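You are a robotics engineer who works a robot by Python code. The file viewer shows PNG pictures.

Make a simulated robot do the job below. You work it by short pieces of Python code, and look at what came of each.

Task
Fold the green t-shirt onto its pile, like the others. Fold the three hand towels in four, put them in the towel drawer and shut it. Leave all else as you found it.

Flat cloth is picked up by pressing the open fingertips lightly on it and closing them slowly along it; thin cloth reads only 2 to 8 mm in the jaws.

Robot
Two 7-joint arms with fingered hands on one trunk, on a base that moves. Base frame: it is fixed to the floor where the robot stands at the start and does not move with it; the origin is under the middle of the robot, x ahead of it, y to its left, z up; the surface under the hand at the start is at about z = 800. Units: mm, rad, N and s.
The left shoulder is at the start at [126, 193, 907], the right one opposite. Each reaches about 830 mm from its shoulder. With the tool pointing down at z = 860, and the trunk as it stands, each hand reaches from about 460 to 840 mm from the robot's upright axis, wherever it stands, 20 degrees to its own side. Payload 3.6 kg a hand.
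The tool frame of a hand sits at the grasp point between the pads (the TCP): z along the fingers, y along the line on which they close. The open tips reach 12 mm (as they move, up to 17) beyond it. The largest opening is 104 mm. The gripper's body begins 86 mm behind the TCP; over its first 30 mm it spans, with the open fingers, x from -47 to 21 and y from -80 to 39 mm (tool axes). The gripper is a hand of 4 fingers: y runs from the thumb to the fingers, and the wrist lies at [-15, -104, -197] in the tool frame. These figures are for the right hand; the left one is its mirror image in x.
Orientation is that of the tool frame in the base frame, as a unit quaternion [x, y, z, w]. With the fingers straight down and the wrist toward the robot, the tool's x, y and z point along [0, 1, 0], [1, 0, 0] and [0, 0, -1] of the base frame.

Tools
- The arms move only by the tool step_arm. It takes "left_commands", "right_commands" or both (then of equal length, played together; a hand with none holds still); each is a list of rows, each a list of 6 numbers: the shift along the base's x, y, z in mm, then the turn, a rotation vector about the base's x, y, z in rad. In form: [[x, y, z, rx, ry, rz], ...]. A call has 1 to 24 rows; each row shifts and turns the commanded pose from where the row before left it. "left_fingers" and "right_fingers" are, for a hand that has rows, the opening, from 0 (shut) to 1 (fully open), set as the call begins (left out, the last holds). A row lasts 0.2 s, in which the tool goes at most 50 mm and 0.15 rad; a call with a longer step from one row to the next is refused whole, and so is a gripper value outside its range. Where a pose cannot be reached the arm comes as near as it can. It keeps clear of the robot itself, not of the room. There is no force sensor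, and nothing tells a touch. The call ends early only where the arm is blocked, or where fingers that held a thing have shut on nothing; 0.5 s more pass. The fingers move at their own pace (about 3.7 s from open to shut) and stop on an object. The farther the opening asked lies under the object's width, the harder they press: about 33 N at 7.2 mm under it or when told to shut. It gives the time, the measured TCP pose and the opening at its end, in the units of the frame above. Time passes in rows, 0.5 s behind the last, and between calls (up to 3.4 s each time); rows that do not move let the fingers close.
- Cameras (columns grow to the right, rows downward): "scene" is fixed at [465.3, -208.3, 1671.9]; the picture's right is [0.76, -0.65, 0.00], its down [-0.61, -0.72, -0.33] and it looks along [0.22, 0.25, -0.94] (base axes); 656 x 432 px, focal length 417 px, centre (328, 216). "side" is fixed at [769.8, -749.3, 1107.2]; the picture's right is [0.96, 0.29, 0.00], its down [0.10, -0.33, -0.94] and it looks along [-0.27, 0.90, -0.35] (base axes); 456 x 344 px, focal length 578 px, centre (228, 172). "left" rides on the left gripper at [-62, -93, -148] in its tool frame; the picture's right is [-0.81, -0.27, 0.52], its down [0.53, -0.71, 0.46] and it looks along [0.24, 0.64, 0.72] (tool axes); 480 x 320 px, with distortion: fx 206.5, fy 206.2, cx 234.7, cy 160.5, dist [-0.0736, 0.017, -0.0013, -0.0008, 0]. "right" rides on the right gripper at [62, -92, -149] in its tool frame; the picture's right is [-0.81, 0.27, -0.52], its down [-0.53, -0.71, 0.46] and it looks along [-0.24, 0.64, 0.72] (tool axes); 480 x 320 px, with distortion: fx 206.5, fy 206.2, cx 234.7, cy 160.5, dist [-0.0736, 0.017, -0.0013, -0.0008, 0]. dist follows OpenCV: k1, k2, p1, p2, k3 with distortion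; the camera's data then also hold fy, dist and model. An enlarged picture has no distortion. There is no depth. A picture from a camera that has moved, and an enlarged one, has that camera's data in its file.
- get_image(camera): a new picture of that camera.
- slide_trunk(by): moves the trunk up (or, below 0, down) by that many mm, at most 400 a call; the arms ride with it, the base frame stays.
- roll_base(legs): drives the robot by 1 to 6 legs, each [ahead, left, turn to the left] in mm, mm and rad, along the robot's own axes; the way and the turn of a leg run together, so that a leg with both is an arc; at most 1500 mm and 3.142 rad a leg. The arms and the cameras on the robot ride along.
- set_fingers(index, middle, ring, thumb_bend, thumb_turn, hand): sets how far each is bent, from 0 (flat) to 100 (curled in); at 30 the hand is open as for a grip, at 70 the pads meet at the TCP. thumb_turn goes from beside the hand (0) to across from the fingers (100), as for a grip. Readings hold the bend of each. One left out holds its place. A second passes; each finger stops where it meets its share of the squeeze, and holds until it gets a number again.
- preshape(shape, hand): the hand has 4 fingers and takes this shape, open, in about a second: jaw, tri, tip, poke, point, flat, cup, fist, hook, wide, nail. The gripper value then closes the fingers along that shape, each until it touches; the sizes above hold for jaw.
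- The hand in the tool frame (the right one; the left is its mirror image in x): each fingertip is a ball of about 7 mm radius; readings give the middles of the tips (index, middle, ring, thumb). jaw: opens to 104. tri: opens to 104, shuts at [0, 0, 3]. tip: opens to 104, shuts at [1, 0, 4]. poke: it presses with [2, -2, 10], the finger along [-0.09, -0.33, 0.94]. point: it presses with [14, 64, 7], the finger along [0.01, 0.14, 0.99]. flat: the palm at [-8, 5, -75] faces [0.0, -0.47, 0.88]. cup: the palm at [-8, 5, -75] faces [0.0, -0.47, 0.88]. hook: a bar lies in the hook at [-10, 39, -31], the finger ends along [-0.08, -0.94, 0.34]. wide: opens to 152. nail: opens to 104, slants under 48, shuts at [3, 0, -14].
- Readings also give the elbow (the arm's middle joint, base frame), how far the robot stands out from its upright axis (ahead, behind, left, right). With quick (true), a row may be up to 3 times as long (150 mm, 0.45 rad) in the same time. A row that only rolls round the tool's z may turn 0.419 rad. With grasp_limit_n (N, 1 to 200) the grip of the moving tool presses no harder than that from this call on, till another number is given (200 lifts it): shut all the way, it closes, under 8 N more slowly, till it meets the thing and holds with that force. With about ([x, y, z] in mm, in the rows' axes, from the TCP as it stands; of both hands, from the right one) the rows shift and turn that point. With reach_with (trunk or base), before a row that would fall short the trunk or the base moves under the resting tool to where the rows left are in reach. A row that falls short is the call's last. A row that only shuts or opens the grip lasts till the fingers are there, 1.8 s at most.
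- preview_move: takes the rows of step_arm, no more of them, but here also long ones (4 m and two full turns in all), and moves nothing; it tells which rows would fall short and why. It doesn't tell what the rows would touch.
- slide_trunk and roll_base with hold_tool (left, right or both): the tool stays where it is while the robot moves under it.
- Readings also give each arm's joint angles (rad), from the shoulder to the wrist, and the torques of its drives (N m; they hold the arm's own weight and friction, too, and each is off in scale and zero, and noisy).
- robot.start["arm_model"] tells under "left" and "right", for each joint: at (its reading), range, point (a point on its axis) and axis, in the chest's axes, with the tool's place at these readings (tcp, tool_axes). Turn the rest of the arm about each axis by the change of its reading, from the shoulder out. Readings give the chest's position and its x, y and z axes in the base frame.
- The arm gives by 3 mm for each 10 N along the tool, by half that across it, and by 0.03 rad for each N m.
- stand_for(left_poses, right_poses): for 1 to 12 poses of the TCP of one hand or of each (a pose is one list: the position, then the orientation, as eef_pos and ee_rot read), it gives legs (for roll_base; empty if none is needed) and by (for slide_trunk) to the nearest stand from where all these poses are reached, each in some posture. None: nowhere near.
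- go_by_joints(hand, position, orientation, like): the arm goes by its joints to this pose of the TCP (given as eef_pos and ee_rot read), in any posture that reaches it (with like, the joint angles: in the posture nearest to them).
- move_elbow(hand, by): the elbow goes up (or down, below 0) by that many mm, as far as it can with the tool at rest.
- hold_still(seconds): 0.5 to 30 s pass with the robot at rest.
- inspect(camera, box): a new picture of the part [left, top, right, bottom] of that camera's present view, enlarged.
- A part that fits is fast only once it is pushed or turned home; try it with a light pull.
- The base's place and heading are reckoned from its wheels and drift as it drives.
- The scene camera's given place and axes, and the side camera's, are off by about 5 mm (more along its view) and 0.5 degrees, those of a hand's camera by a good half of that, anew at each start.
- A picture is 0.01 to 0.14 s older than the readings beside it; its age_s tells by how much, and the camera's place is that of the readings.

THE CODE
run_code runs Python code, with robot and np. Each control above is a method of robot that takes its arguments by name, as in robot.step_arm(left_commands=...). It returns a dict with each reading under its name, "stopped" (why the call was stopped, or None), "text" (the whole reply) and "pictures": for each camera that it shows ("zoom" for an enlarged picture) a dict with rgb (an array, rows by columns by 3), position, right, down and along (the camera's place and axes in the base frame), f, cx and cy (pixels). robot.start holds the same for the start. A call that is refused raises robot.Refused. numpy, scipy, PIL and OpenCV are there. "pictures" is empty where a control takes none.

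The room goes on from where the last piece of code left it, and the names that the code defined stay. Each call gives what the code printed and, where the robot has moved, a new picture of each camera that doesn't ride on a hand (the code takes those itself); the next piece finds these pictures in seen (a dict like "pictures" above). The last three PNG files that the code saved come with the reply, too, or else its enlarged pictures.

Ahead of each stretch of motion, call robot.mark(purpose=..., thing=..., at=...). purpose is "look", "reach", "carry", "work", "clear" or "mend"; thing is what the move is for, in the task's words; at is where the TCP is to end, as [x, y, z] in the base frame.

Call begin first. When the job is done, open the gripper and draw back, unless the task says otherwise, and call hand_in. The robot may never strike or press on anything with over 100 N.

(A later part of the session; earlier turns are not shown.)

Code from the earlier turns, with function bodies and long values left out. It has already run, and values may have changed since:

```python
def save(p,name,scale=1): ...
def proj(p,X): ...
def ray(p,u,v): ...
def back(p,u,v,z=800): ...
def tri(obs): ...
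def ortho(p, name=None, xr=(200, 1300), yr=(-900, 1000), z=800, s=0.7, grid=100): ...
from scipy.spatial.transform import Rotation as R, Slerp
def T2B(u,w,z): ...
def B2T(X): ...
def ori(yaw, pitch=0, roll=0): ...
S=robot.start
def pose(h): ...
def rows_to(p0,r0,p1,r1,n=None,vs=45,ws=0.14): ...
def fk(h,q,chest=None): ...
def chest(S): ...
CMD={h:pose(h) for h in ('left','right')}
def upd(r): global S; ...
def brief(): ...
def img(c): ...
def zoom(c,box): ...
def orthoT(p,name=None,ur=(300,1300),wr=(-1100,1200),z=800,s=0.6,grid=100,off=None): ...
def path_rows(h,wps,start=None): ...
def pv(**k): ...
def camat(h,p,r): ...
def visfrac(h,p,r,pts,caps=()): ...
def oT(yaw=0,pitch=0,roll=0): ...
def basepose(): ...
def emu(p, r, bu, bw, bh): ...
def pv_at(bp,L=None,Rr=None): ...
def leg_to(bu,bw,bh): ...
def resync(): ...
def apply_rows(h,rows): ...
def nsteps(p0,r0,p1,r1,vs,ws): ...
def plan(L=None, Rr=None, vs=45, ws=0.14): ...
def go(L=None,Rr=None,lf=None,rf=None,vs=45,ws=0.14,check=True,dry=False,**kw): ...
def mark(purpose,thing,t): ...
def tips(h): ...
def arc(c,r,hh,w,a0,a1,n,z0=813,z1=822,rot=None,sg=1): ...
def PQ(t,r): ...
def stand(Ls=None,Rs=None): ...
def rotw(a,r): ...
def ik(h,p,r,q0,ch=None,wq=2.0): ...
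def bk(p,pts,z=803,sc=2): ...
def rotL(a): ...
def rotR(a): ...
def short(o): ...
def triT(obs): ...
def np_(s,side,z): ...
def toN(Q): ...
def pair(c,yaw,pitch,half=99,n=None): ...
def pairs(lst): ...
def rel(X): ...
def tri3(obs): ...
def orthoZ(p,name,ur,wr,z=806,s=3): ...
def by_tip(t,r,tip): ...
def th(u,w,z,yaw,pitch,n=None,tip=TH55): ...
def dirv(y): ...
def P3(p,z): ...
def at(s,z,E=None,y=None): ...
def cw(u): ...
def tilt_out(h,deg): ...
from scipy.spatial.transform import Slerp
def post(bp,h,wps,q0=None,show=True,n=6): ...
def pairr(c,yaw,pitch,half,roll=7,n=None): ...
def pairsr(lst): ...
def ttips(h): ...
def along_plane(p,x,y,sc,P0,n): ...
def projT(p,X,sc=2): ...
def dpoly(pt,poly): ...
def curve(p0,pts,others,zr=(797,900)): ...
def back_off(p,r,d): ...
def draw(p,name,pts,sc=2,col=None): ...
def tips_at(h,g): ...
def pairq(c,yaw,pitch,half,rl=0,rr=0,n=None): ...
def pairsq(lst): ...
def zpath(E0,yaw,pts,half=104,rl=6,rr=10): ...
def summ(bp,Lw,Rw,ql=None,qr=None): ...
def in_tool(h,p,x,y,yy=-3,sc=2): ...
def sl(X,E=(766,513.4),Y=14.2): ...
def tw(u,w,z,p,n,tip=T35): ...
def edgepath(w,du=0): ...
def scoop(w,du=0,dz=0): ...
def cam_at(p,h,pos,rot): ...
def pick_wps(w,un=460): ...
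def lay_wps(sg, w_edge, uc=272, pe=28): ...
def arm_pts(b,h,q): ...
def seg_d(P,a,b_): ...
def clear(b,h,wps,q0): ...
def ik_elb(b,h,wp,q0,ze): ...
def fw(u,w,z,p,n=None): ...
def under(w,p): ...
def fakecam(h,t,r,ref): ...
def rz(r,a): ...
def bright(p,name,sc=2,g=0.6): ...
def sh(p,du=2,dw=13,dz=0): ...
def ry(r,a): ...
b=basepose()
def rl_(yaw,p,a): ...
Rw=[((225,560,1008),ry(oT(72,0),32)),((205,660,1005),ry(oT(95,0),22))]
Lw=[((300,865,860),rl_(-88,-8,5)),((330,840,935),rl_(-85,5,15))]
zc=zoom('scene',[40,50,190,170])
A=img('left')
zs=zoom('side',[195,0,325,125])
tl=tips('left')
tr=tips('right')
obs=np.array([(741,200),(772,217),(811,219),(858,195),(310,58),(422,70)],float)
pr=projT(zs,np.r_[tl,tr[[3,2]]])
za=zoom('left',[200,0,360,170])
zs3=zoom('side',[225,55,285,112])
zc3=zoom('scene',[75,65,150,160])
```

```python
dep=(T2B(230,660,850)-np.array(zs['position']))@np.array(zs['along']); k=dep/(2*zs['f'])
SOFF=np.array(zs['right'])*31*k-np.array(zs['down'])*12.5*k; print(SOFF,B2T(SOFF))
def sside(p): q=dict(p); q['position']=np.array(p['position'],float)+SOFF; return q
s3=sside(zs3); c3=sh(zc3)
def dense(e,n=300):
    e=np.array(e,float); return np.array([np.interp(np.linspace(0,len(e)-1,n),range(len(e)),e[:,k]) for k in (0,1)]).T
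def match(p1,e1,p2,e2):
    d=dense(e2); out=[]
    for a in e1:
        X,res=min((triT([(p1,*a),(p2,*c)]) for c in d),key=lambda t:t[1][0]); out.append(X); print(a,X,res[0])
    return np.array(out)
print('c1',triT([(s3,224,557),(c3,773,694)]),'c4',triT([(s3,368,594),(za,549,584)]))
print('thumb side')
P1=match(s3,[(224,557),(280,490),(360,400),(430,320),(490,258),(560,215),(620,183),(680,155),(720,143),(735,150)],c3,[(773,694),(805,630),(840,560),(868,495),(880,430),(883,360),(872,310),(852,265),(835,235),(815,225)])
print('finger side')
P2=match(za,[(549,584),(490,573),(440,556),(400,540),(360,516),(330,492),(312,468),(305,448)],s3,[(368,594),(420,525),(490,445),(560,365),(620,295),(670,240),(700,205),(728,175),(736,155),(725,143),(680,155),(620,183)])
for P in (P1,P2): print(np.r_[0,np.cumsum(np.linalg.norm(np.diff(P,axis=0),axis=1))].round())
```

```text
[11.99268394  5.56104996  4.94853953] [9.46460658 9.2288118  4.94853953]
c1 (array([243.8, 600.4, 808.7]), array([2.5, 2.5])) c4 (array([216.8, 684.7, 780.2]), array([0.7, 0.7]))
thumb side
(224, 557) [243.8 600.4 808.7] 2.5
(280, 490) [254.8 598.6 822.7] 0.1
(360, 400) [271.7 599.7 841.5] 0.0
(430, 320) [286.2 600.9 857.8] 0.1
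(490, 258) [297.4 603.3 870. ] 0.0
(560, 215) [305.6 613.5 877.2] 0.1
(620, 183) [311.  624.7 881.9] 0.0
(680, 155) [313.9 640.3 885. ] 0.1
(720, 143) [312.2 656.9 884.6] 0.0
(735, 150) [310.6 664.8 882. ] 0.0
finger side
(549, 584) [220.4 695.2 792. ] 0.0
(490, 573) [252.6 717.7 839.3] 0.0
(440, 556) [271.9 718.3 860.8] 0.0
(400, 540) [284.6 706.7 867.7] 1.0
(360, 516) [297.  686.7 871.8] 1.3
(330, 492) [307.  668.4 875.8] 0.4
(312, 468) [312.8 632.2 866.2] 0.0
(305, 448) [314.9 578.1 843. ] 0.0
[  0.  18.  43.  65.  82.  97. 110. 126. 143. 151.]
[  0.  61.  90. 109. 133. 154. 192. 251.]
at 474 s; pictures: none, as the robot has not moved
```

```python
def from_y(yv,roll_dir):
    y=T2B(*yv); y/=np.linalg.norm(y); z=T2B(*roll_dir); z=z-(z@y)*y; z/=np.linalg.norm(z); return R.from_matrix(np.c_[np.cross(y,z),y,z])
rg=from_y((0.216,-0.967,0.135),(-0.57,0,-0.82))
print(B2T(rg.apply([1,0,0])).round(2),B2T(rg.apply([0,0,1])).round(2))
G=(280,656,896)
Lw=[((335,745,965),Slerp([0,1],R.concatenate([pose('left')[1],rg]))(0.6),3),(back_off(G,rg,66),rg,3),(G,rg,4)]
post(basepose(),'left',Lw)
mark('reach','yellow hand towel',G)
r=upd(robot.preshape(shape='tri',hand='left')); print(ttips('left'))
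go(Lw,None)
print(tips('left').round())
zc=zoom('scene',[60,50,180,165]); A=img('left'); zs=zoom('side',[205,10,315,115])
bright(zc,'zc.png',2,0.8); bright(A,'L.png',2,0.8); save(zs,'zs.png',2)
```

```text
[ 0.82  0.1  -0.57] [-0.54 -0.23 -0.81]
   l [335 745 965] res 0.0 q [ 2.07  0.41 -1.4   0.91  2.31 -1.5  -0.78] marg 0.51 elbz 1099
   l [315. 671. 950.] res 0.0 q [ 2.02  0.29 -1.4   0.91  2.35 -1.41 -0.65] marg 0.51 elbz 1080
   l [280 656 896] res 0.0 q [ 1.91  0.37 -1.44  1.14  2.31 -1.24 -0.62] marg 0.56 elbz 1049
[[ -8.7  58.4   2.8]
 [  8.8  59.3   4. ]
 [ 24.6  -6.8 -52.2]
 [  0.3 -58.9   0.9]]
left at [278.7 655.5 895.8] err [-1.3 -0.5 -0.2] ang 0.3 open 94.5
[[283. 597. 906.]
 [296. 598. 895.]
 [327. 678. 926.]
 [266. 712. 887.]]
at 478 s; pictures: scene, side, zc.png, L.png, zs.png
```

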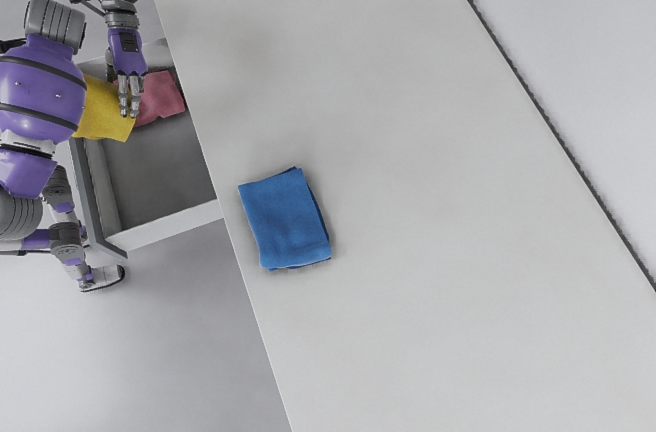

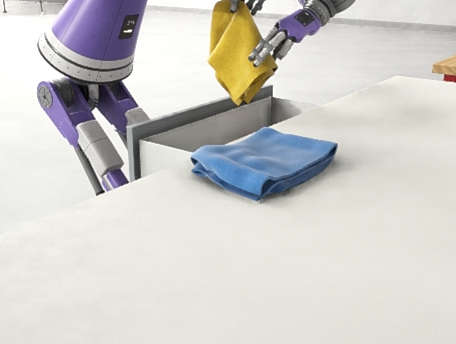

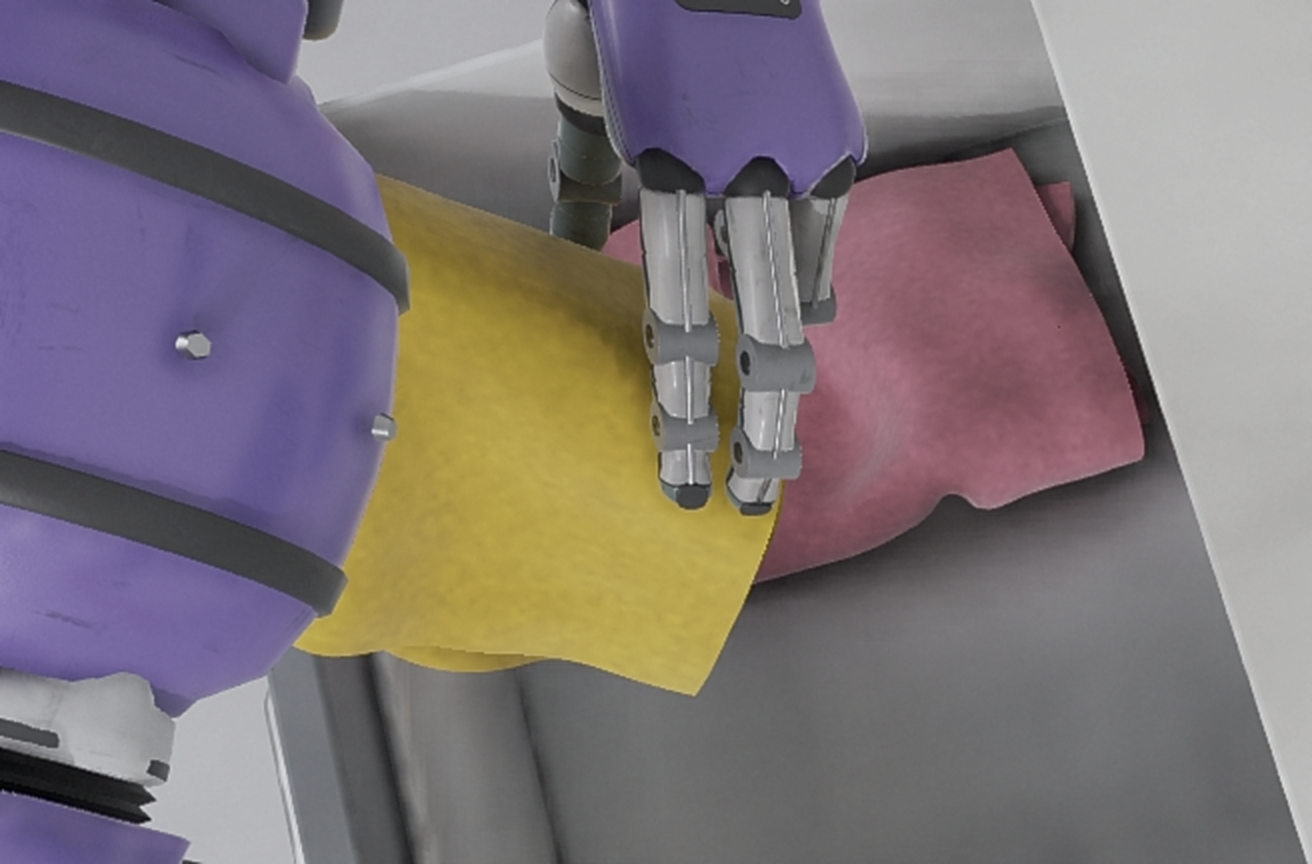

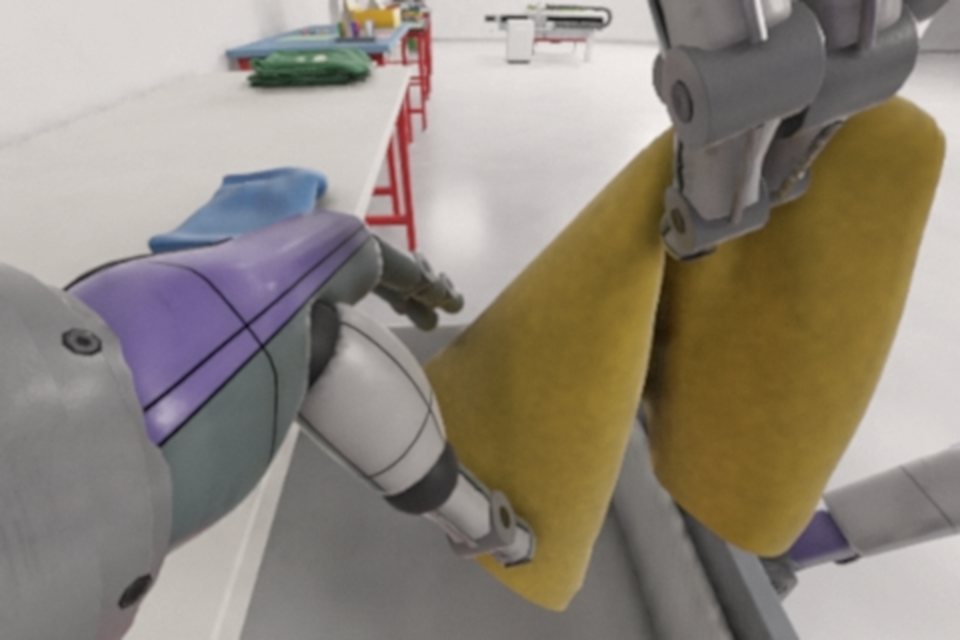

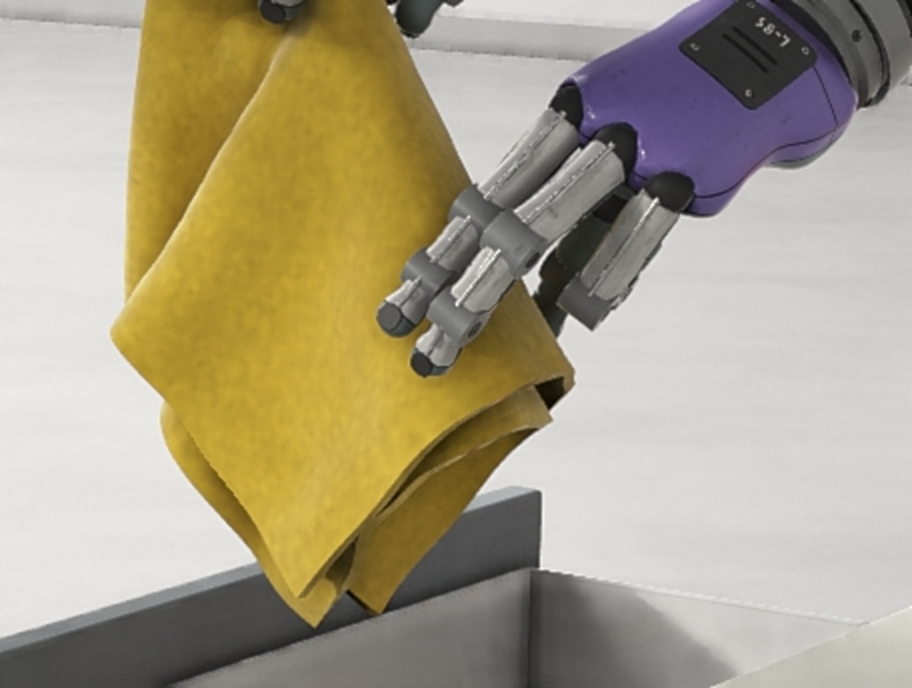

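```python
za2=zoom('left',[180,130,360,320]); bright(za2,'za2.png',2,0.7)
s4=sside(zs)
print('bulge end',triT([(za,545,583),(A,562,609)]))
# hem on the far (finger) side from the two left-hand views
P3=match(A,[(562,609),(540,602),(510,585),(485,565)],za,[(549,584),(490,573),(440,556),(400,540),(360,516),(330,492),(312,468),(305,448)])
Gr=np.array([204,655,1003.])
hem=np.array([P1[0],*P1[1:],[307,671,877],[297,687,871],[285,703,865],[272,713,857],[253,714,838]])
sarc=np.r_[0,np.cumsum(np.linalg.norm(np.diff(hem,axis=0),axis=1))]; ss=np.linspace(0,sarc[-1],260)
H=np.array([np.interp(ss,sarc,hem[:,k]) for k in range(3)]).T
ts=np.linspace(0.5,1,60); Sf=Gr+(H-Gr)[:,None,:]*ts[None,:,None]
def contacts(G,rg):
    for nm,t0,sg in (('index',(-8.7,58,3),-1),('middle',(8.8,59,4),-1),('thumb',(0,-59,1),1)):
        for d in np.arange(0,60,1.):
            c=np.array(G)+B2T(rg.apply(np.array(t0)+[0,sg*d,0])); D=np.linalg.norm(Sf-c,axis=2)
            if D.min()<8.5:
                i,j=np.unravel_index(D.argmin(),D.shape); nrm=(c-Sf[i,j])/D.min()
                print(nm,'travel',d,'s',ss[i].round(),'t',ts[j].round(2),'angle',np.degrees(np.arccos(-sg*nrm@B2T(rg.apply([0,1,0])))).round()); break
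        else: print(nm,'miss')
contacts(B2T(pose('left')[0]),rg)
contacts(np.array(G)+8*B2T(rg.apply([0,0,1])),rg)
```

```text
bulge end (array([236.1, 721.6, 824.3]), array([5.8, 5.8]))
(562, 609) [245.4 725.3 840.4] 0.0
(540, 602) [255.3 723.8 847.5] 0.0
(510, 585) [267.6 719.2 856.7] 0.1
(485, 565) [277.1 712.7 862. ] 0.1
index travel 12.0 s 83.0 t 0.78 angle 32.0
middle travel 11.0 s 91.0 t 0.88 angle 28.0
thumb travel 5.0 s 214.0 t 0.83 angle 50.0
index travel 10.0 s 81.0 t 0.8 angle 17.0
middle travel 7.0 s 84.0 t 0.9 angle 28.0
thumb travel 0.0 s 219.0 t 0.86 angle 36.0
at 480 s; pictures: za2.png
```

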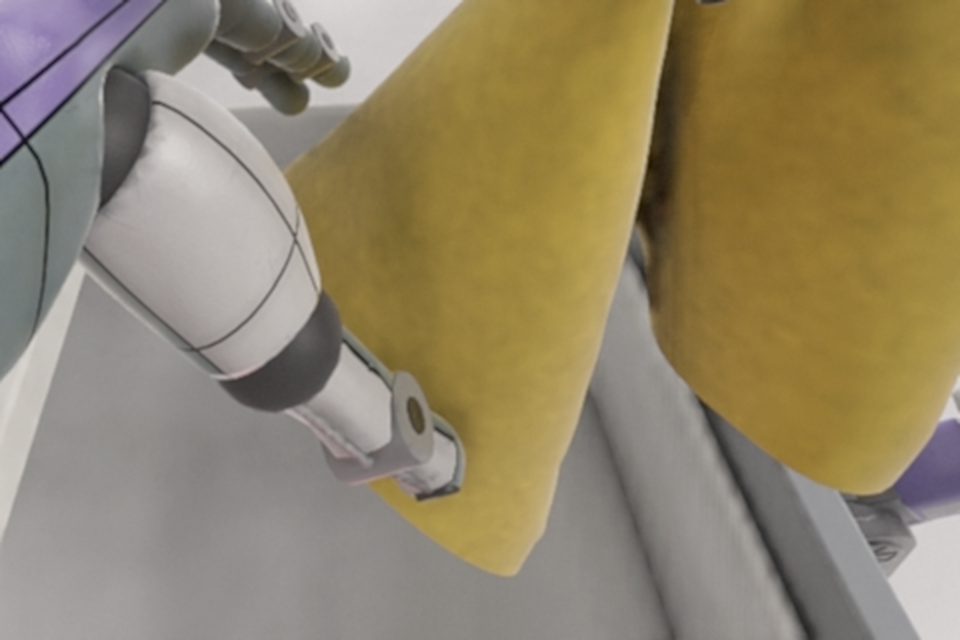

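```python
G2=tuple(np.array(G)+4*B2T(rg.apply([0,0,1]))+[0,1.5,0])
mark('mend','yellow hand towel',G2)
go([(G2,rg,2),(G2,rg,14)],None,lf=0.0)
print(ttips('left'),S['left_bend'])
zc=zoom('scene',[60,50,180,165]); A=img('left'); zs=zoom('side',[205,10,315,115])
bright(zc,'zc.png',2,0.8); bright(A,'L.png',2,0.8); save(zs,'zs.png',2)
```

```text
left at [276.9 656.2 893.2] err [-0.9 -0.3  0.4] ang 0.2 open 0.0
[[ -9.5   4.5   4.4]
 [  7.6   5.5   5.3]
 [ 24.8  -7.3 -55. ]
 [ -2.4 -19.3   5.2]] [67.0, 70.0, 95.0, 68.0, 100.0]
at 484 s; pictures: scene, side, zc.png, L.png, zs.png
```

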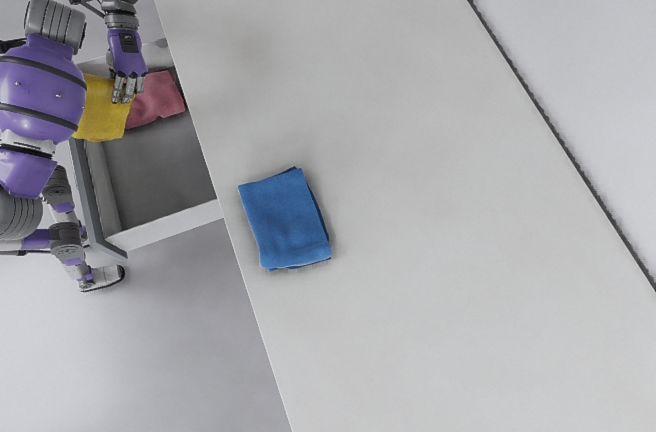

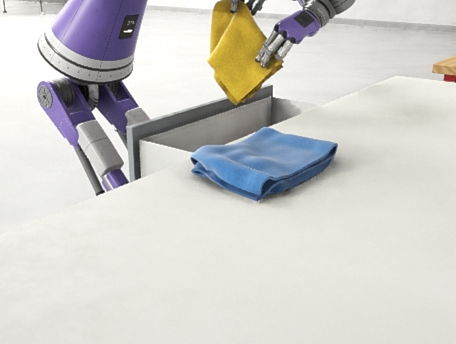

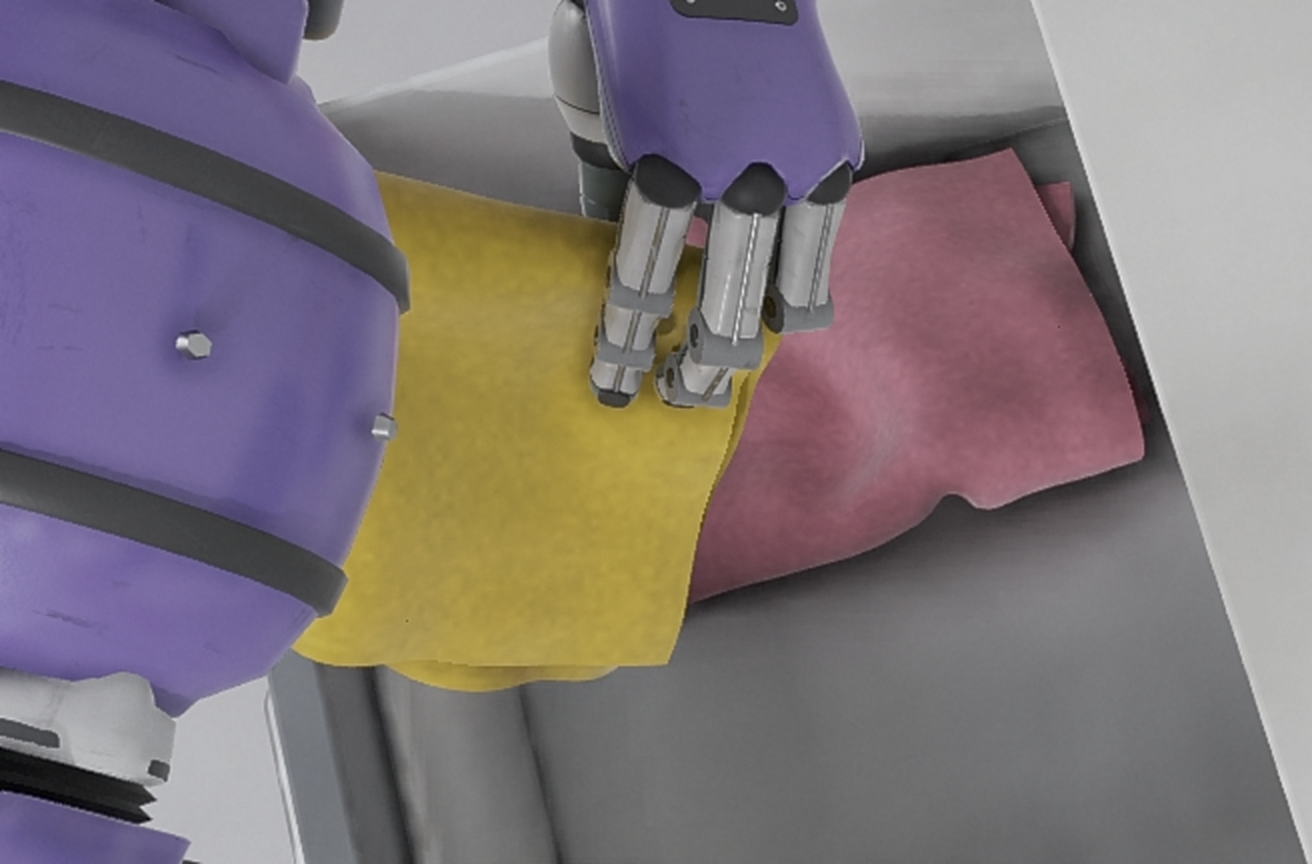

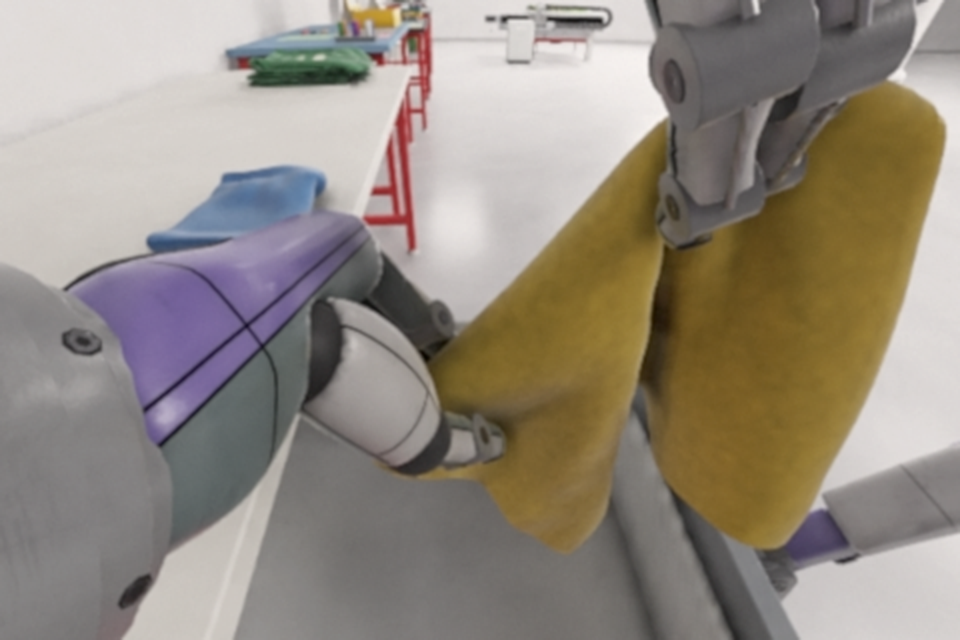

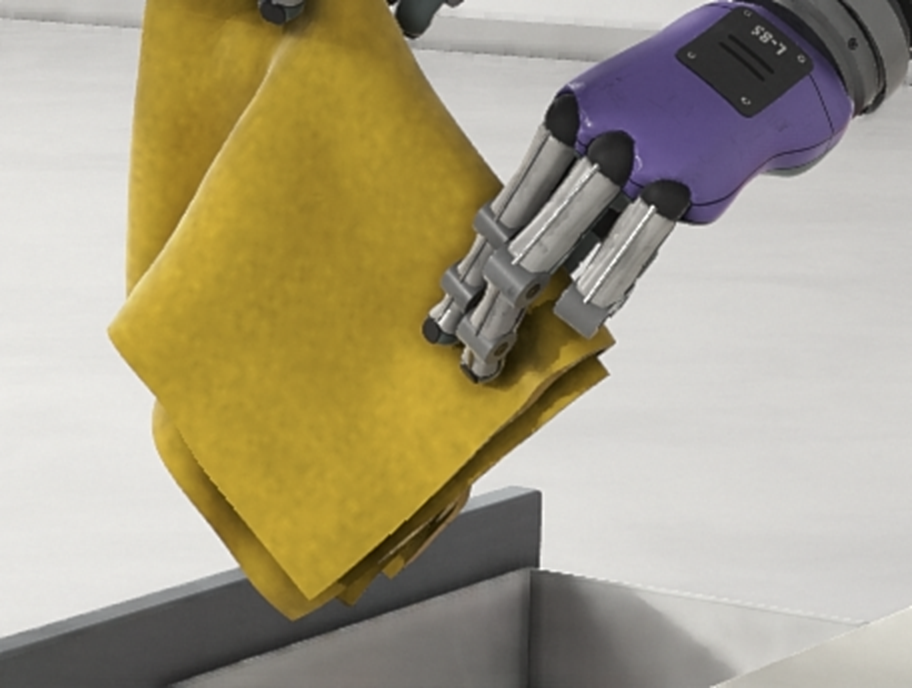

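```python
pr0=B2T(CMD['right'][0]); pl0=B2T(CMD['left'][0]); print(pr0,pl0,np.linalg.norm(pr0-pl0))
rr0=CMD['right'][1]; rl0=CMD['left'][1]
rr1=ry(oT(90,-10),-6); rl1=rl_(-88,8,6)
m0=(pr0+pl0)/2; m1=np.array([243,657,945.]); a0=np.arctan2(pr0[2]-pl0[2],pl0[0]-pr0[0]); a1=np.radians(10); D=np.linalg.norm(pr0-pl0)
Lw=[];Rw=[]
for s in (0.33,0.67,1):
    a=a0+(a1-a0)*s; m=m0+(m1-m0)*s; v=np.array([np.cos(a),0,-np.sin(a)])*D/2
    Lw.append((tuple(m+v),Slerp([0,1],R.concatenate([rl0,rl1]))(s),3)); Rw.append((tuple(m-v),Slerp([0,1],R.concatenate([rr0,rr1]))(s),3))
def balls(h,wp):
    sx=1 if h=='right' else -1
    return [(np.array(wp[0])+B2T(wp[1].apply(t)),r) for t,r in [((62*sx,-92,-149),24),((25*sx,-85,-160),16),((-13*sx,-45,-110),34),((-13*sx,10,-100),34),((-13*sx,-50,-150),38),((0,-45,-55),16),((-15*sx,-104,-197),58),((-28*sx,45,-50),12),((6*sx,40,-50),12),((-28*sx,30,-85),14)]]
def gap(l,r): return min((round(np.linalg.norm(a-c)-ra-rc),i,j) for i,(a,ra) in enumerate(balls('left',l)) for j,(c,rc) in enumerate(balls('right',r)))
print(gap((pl0,rl0),(pr0,rr0)),[gap(l,r) for l,r in zip(Lw,Rw)])
post(basepose(),'left',Lw); post(basepose(),'right',Rw); go(Lw,Rw,dry=True)
```

```text
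[ 205.  660. 1005.] [277.85972214 656.56843897 892.75170741] 133.86558150261024
(41, 0, 7) [(50, 0, 7), (55, 0, 9), (59, 0, 3)]
   l [292. 658. 903.] res 0.0 q [ 1.97  0.39 -1.46  1.2   2.25 -1.18 -0.67] marg 0.61 elbz 1065
   l [303. 657. 917.] res 0.0 q [ 2.03  0.41 -1.47  1.28  2.17 -1.12 -0.7 ] marg 0.69 elbz 1080
   l [309. 657. 933.] res 0.0 q [ 2.08  0.44 -1.48  1.38  2.08 -1.06 -0.71] marg 0.78 elbz 1096
   r [192. 658. 992.] res 0.0 q [ 2.08  0.69 -1.25  1.82  2.04 -1.42 -0.39] marg 0.59 elbz 1104
   r [182. 657. 975.] res 0.0 q [ 2.09  0.74 -1.28  2.01  1.87 -1.34 -0.3 ] marg 0.50 elbz 1108
   r [177. 657. 957.] res 0.0 q [ 2.1   0.76 -1.32  2.17  1.67 -1.29 -0.19] marg 0.34 elbz 1109
9 ['every row is in reach']
at 485 s; pictures: scene, side
```

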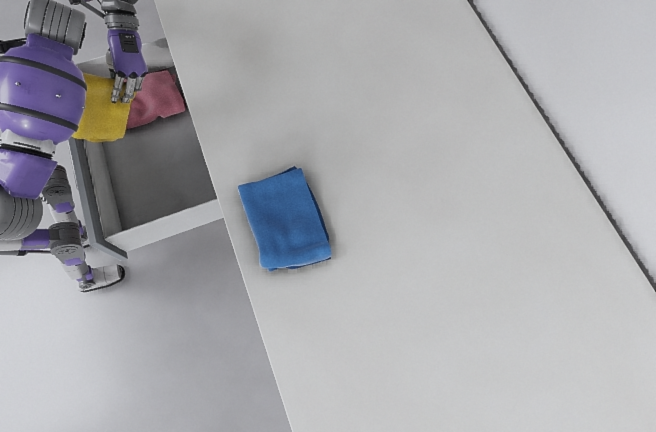

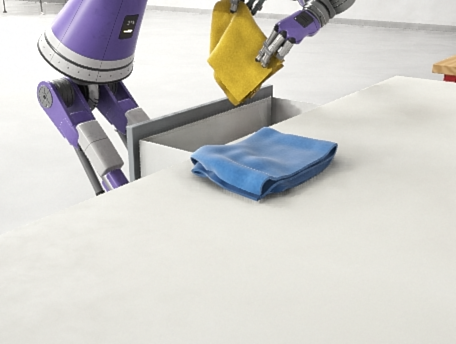

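```python
mark('carry','yellow hand towel',Lw[-1][0])
go(Lw,Rw)
print(ttips('left'),ttips('right'))
zc=zoom('scene',[30,40,170,165]); A=img('left'); B=img('right'); zs=zoom('side',[195,5,315,120])
bright(A,'L.png',2,0.8); bright(B,'R.png',2,0.8); save(zs,'zs.png',2)
```

```text
left at [307.3 656.5 933.3] err [-1.6 -0.5 -0.1] ang 0.2 open 0.0
right at [176.3 657.2 956.4] err [-0.8  0.2 -0.2] ang 0.2 open 4.2
[[ -9.7   3.1   5.1]
 [  9.3   3.3   4.3]
 [ 25.8  -3.1 -66.3]
 [ -1.6 -15.5   3.8]] [[  4.8   3.7   1. ]
 [-10.9  11.2   5.6]
 [-28.3  25.9   0. ]
 [  0.9 -14.    4.1]]
at 488 s; pictures: scene, side, L.png, R.png, zs.png
```

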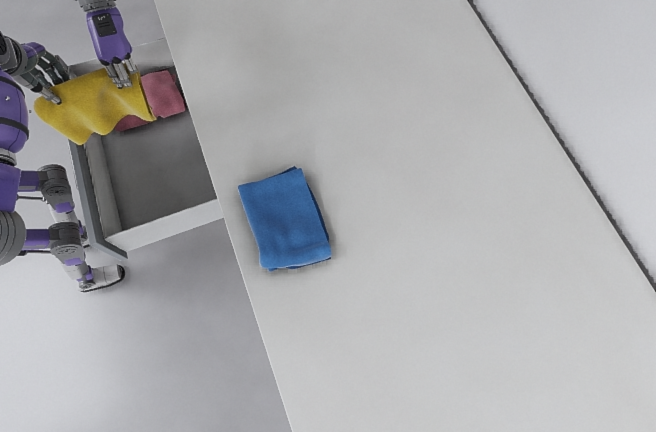

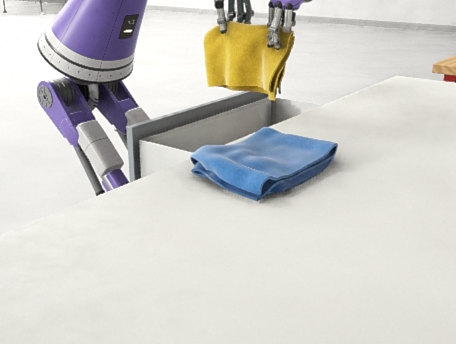

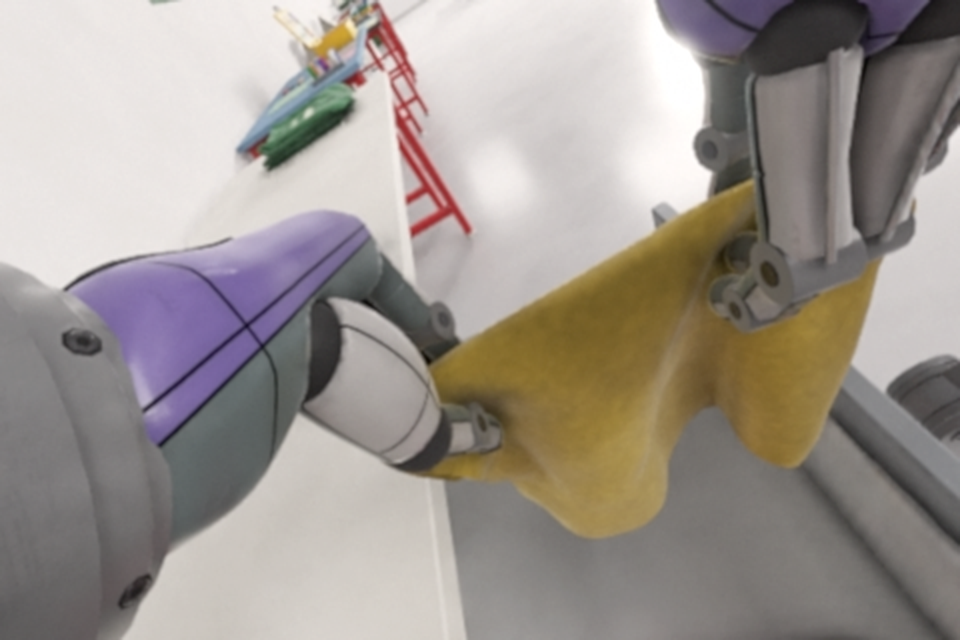

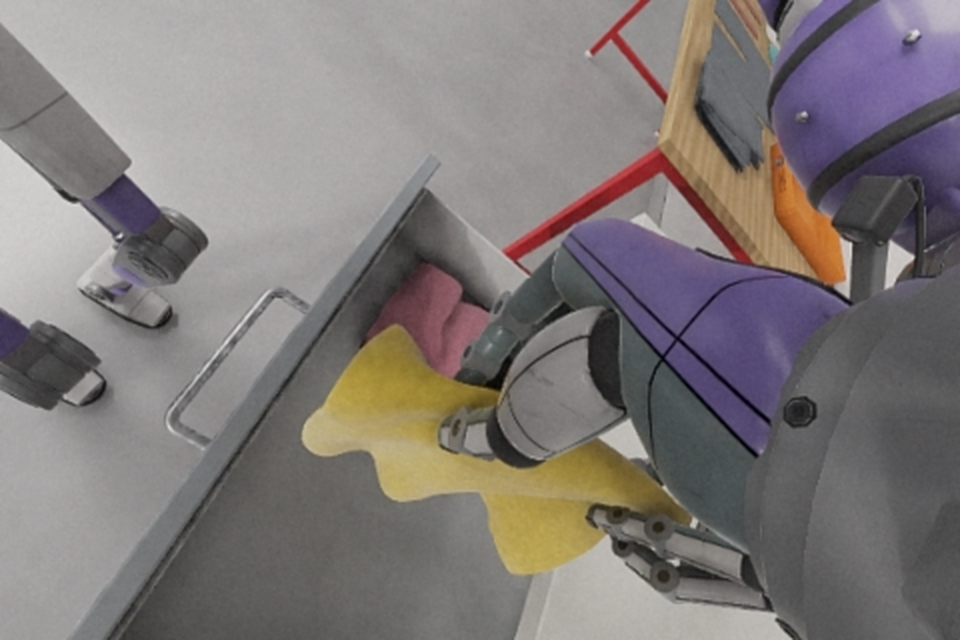

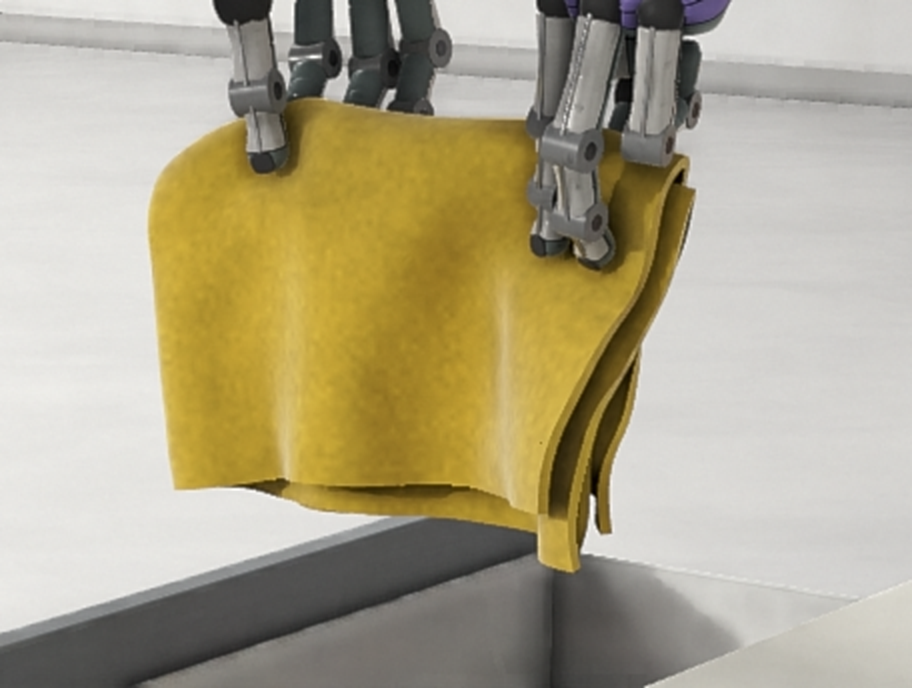

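```python
for al,pl,ar,pr in [(-10,15,2,-5),(-12,18,0,-5),(-12,18,0,-12),(-14,20,-2,-15),(-14,10,-4,-15),(-10,20,-4,-20),(-14,25,-4,-20)]:
    l=((311,657,935),rl_(-90,pl,al)); r=((176,657,957),ry(oT(90,pr),ar)); l2=((311,530,652),l[1]); r2_=((176,552,655),r[1])
    print(al,pl,ar,pr,gap(l,r),gap(l2,r2_))
for bw in (560,520):
  b=(basepose()[0],bw,0)
  Rw=[((176,445,790),ry(oT(90,-5),0)),((176,555,655),ry(oT(90,-15),-2))]; Lw=[((311,445,768),rl_(-90,15,-12)),((311,532,652),rl_(-90,20,-12))]
  post(b,'right',Rw); post(b,'left',Lw); print(clear(b,'right',Rw,None)[0],clear(b,'left',Lw,None)[0])
```

```text
-10 15 2 -5 (48, 3, 3) (31, 0, 3)
-12 18 0 -5 (48, 3, 3) (34, 0, 9)
-12 18 0 -12 (45, 0, 9) (24, 0, 3)
-14 20 -2 -15 (43, 0, 9) (21, 0, 3)
-14 10 -4 -15 (26, 0, 3) (8, 0, 3)
-10 20 -4 -20 (42, 0, 3) (21, 0, 3)
-14 25 -4 -20 (45, 0, 9) (23, 0, 3)
   r [176 445 790] res 0.0 q [ 1.73  1.01 -1.48  2.07  1.57 -0.97 -0.6 ] marg 0.44 elbz 1037
   r [176 555 655] res 0.0 q [ 1.57  0.51 -1.65  1.75  1.08 -0.96 -0.28] marg 0.76 elbz 955
   l [311 445 768] res 0.0 q [ 1.77  0.35 -1.63  1.42  1.71 -0.48 -0.82] marg 0.75 elbz 1002
   l [311 532 652] res 0.0 q [ 1.37  0.43 -1.31  1.16  2.04 -0.61 -1.6 ] marg 0.82 elbz 911
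['88panel11', '32panel8'] ['86tab9', '35panel2']
   r [176 445 790] res 0.0 q [ 1.74  0.89 -1.5   2.07  1.49 -0.98 -0.47] marg 0.44 elbz 1029
   r [176 555 655] res 0.0 q [ 1.58  0.39 -1.67  1.68  1.07 -0.97 -0.22] marg 0.79 elbz 951
   l [311 445 768] res 0.0 q [ 1.75  0.46 -1.59  1.48  1.76 -0.51 -0.9 ] marg 0.86 elbz 1001
   l [311 532 652] res 0.0 q [ 1.35  0.51 -1.28  1.18  2.1  -0.66 -1.67] marg 0.76 elbz 915
['88panel11', '32panel8'] ['86tab9', '33panel2']
at 488 s; pictures: none, as the robot has not moved
```

```python
b=basepose(); print(b)
mark('carry','yellow hand towel',(310,468,905))
r=upd(robot.roll_base(legs=[leg_to(b[0],b[1]-188,0)])); resync(); print(r['stopped'],basepose())
print(B2T(CMD['left'][0]).round(1),B2T(CMD['right'][0]).round(1))
Lw=[((311,468,905),rl_(-90,16,-12),4)]; Rw=[((175,468,927),ry(oT(90,-5),0),4)]
go(Lw,Rw)
print(ttips('left'),ttips('right'))
zc=zoom('scene',[50,110,200,240]); A=img('left'); B=img('right'); zs=zoom('side',[150,15,290,135])
bright(A,'L.png',2,0.8); bright(zc,'zc.png',2,0.8); save(zs,'zs.png',2)
```

```text
(np.float64(-228.09173493130572), np.float64(700.0858022100056), np.float64(0.320505422143583))
None (np.float64(-229.45396880779424), np.float64(504.9542713933132), np.float64(0.6642800992220792))
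[308.  465.3 933.5] [177.3 465.9 956.5]
left at [309.7 466.7 904.7] err [-1.3 -1.3 -0.3] ang 0.2 open 0.0
right at [175.3 467.3 926.8] err [ 0.3 -0.7 -0.2] ang 0.2 open 4.2
[[ -9.8   4.1   4.9]
 [  9.3   3.3   4.3]
 [ 25.8  -3.1 -66.3]
 [ -2.3 -14.8   3.8]] [[  4.8   3.7   1. ]
 [-10.9  11.2   5.6]
 [-28.3  25.9   0. ]
 [ -0.3 -14.1   3.4]]
at 492 s; pictures: scene, side, L.png, zc.png, zs.png
```

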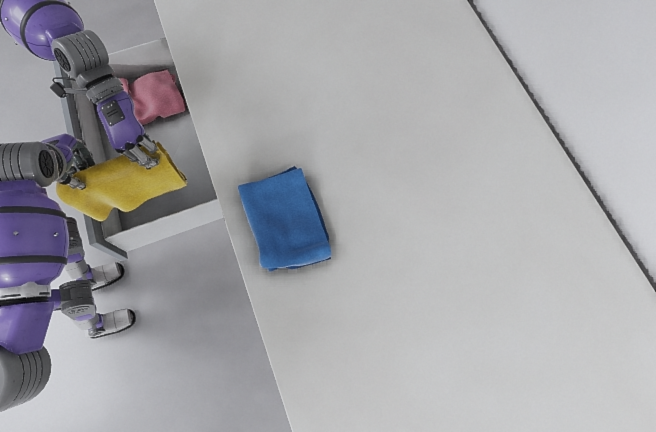

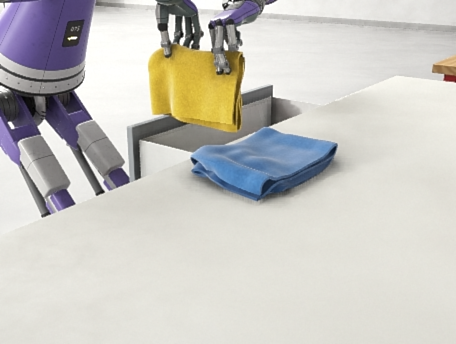

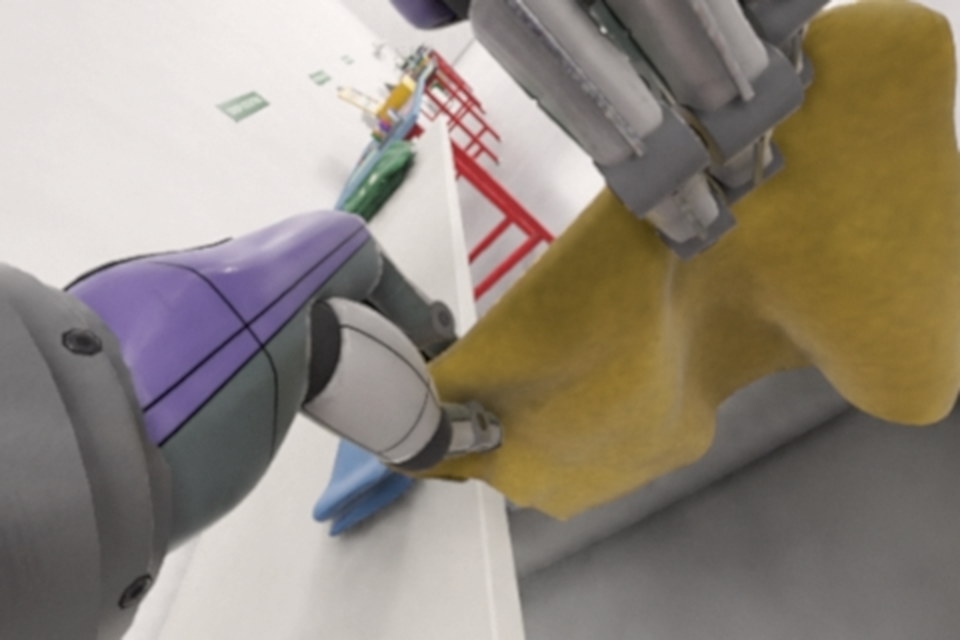

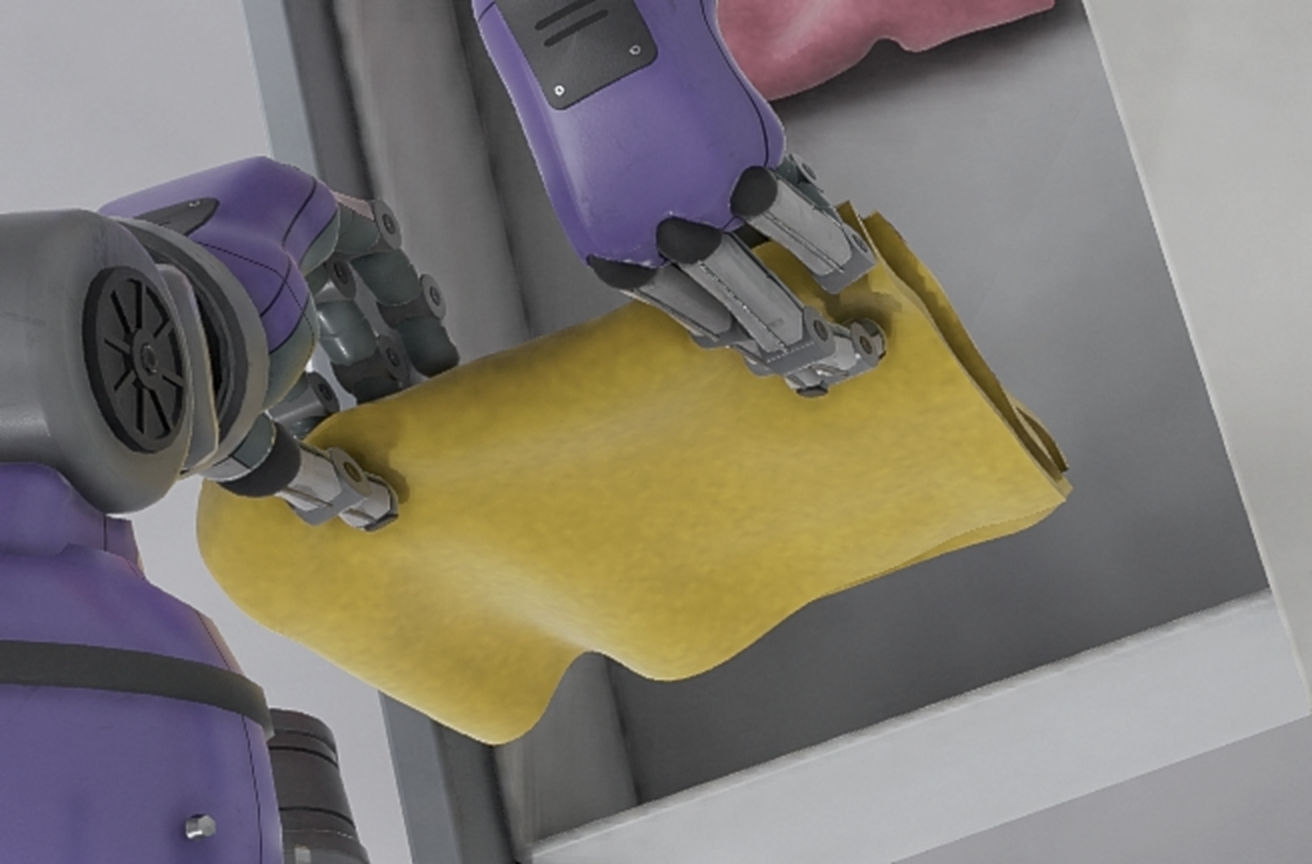

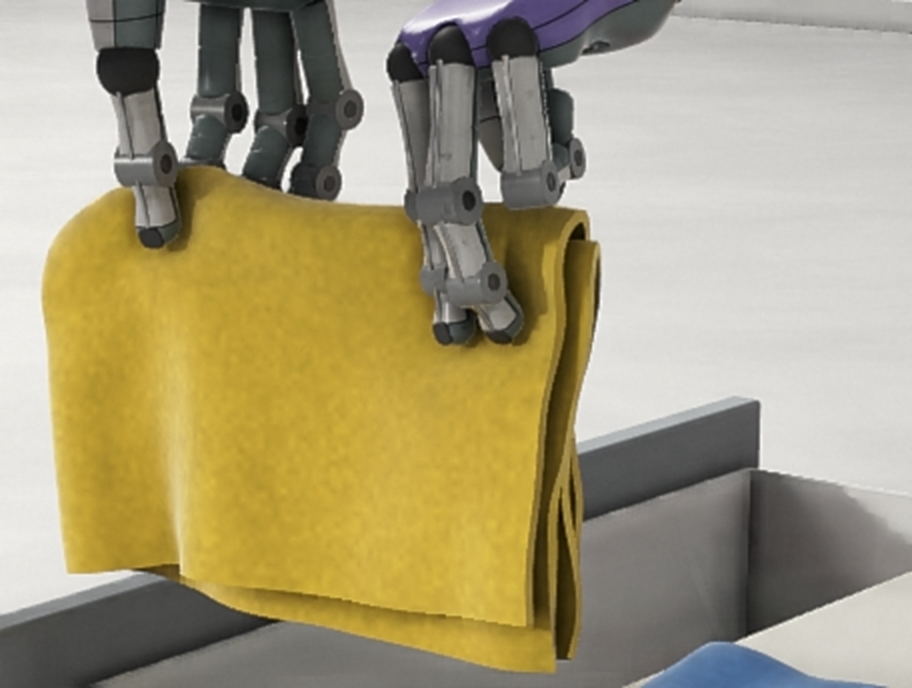

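```python
s2=sh(zc); s4=sside(zs)
for nm,o in {'idx corner':[(s2,500,742),(s4,68,572)],'c1':[(s2,1063,500),(s4,528,625)],'c2':[(s2,1072,487),(s4,553,670)],'closed':[(s2,198,520),(s4,45,270)],'c4':[(s2,1068,468),(A,565,518)]}.items(): print(nm,triT(o))
print('walls',bk(s2,[(535,850),(1265,592)],z=731),bk(s2,[(635,800),(490,190)],z=629))
path=[(462,850,0,-5,16),(452,800,0,-5,16),(436,772,0,-5,16),(446,758,.05,-6,17),(476,738,.3,-8,18),(510,708,.55,-11,19),(540,680,.8,-14,20),(562,657,1,-16,22)]
Rw=[((178,w,z),ry(oT(90,pr),0),2) for w,z,k,pr,pl in path]
Lw=[((314,w-23*k,z-22*(1-k)-4*k),rl_(-90,pl,-12),2) for w,z,k,pr,pl in path]
print([gap(l,r)[0] for l,r in zip(Lw,Rw)]); summ(basepose(),Lw,Rw); print(clear(basepose(),'right',Rw,None)[0],clear(basepose(),'left',Lw,None)[0])
print([np.round(np.array(Rw[-1][0])+B2T(Rw[-1][1].apply(t))) for t in ttips('right')],[np.round(np.array(Lw[-1][0])+B2T(Lw[-1][1].apply(t))) for t in ttips('left')])
go(Lw,Rw,dry=True)
```

```text
idx corner (array([149.4, 427.3, 798.7]), array([2.4, 2.4]))
c1 (array([349. , 440.5, 808.4]), array([1.2, 1.2]))
c2 (array([349.6, 454.6, 789.3]), array([1.2, 1.2]))
closed (array([115.4, 469.9, 902.4]), array([10.8, 10.8]))
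c4 (array([350.9, 466.9, 783.7]), array([1.1, 1.1]))
walls [[126.9 419.9 731. ]
 [394.9 421.1 731. ]] [[126.2 474.7 629. ]
 [125.3 768.3 629. ]]
[49, 49, 49, 49, 44, 36, 28, 24]
  L res 0.0 marg [0.91 0.91 0.85 0.86 0.91 0.87 0.79 0.71] elb min 911
  R res 0.0 marg [0.4  0.44 0.47 0.5  0.55 0.66 0.78 0.72] elb min 951
['141panel11', '97panel11', '75panel11', '66panel11', '55panel11', '47panel11', '42panel10', '37panel8'] ['109tab11', '88tab9', '75tab9', '71tab9', '68tab10', '65tab10', '48panel2', '28panel2']
[array([173., 565., 655.]), array([189., 571., 649.]), array([206., 587., 650.]), array([178., 548., 658.])] [array([305., 533., 648.]), array([324., 535., 652.]), array([325., 568., 717.]), array([313., 551., 644.])]
16 ['every row is in reach']
at 493 s; pictures: scene, side
```

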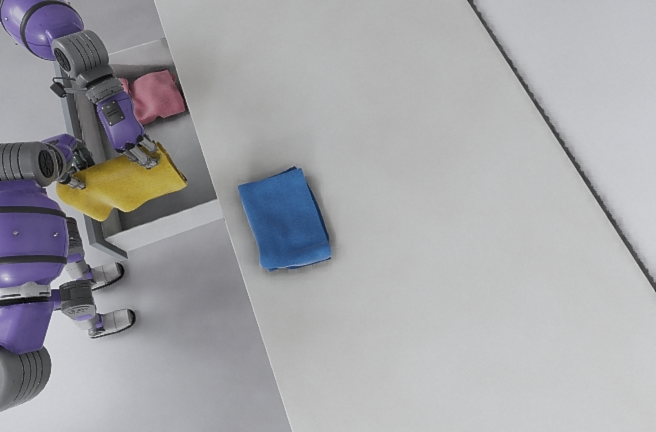

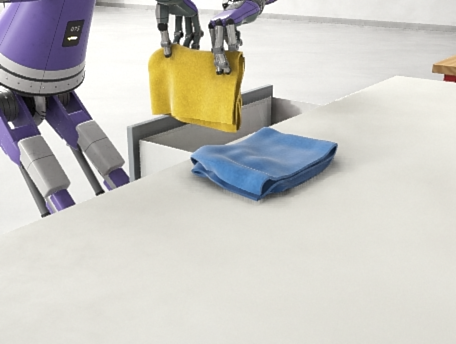

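```python
path=[(480,880,0,-5,16),(478,835,0,-5,16),(452,790,0,-5,16),(450,770,0,-5,16),(462,755,.08,-6,17),(488,734,.3,-8,18),(518,706,.55,-11,19),(546,680,.8,-14,20),(566,658,1,-17,22)]
Rw=[((186,w,z),ry(oT(90,pr),0),2) for w,z,k,pr,pl in path]
Lw=[((322,w-23*k,z-22*(1-k)-1*k),rl_(-90,pl,-12),2) for w,z,k,pr,pl in path]
mark('carry','yellow hand towel',Rw[-1][0])
go(Lw,Rw)
brief()
zc=zoom('scene',[90,110,230,240]); A=img('left'); B=img('right')
bright(A,'L.png'); bright(zc,'zc.png'); bright(B,'R.png')
```

```text
left at [321.3 542.3 658.2] err [-0.7 -0.7  1.2] ang 0.3 open 0.0
right at [186.7 565.3 658.5] err [ 0.7 -0.7  0.5] ang 0.4 open 4.0
left T [321.3 542.3 658.2] B [483.2, 404.8, 658.2] open 0.0 q [ 1.33  0.52 -1.19  1.12  2.15 -0.76 -1.76] elb [ 57. 833. 913.]
right T [186.7 565.3 658.5] B [363.9, 471.2, 658.5] open 4.0 q [ 1.6   0.3  -1.65  1.58  1.13 -1.01 -0.23] elb [120. 254. 953.]
base [-48.8, 552.1, -0.327] chest [15.0, 533.0, 1120.6] [0.8019, -0.2742, -0.5309] trunk [-342.0, 194.0] out [580.0, 280.0, 400.0, 320.0] clock 497.2
at 497 s; pictures: scene, side, L.png, zc.png, R.png
```

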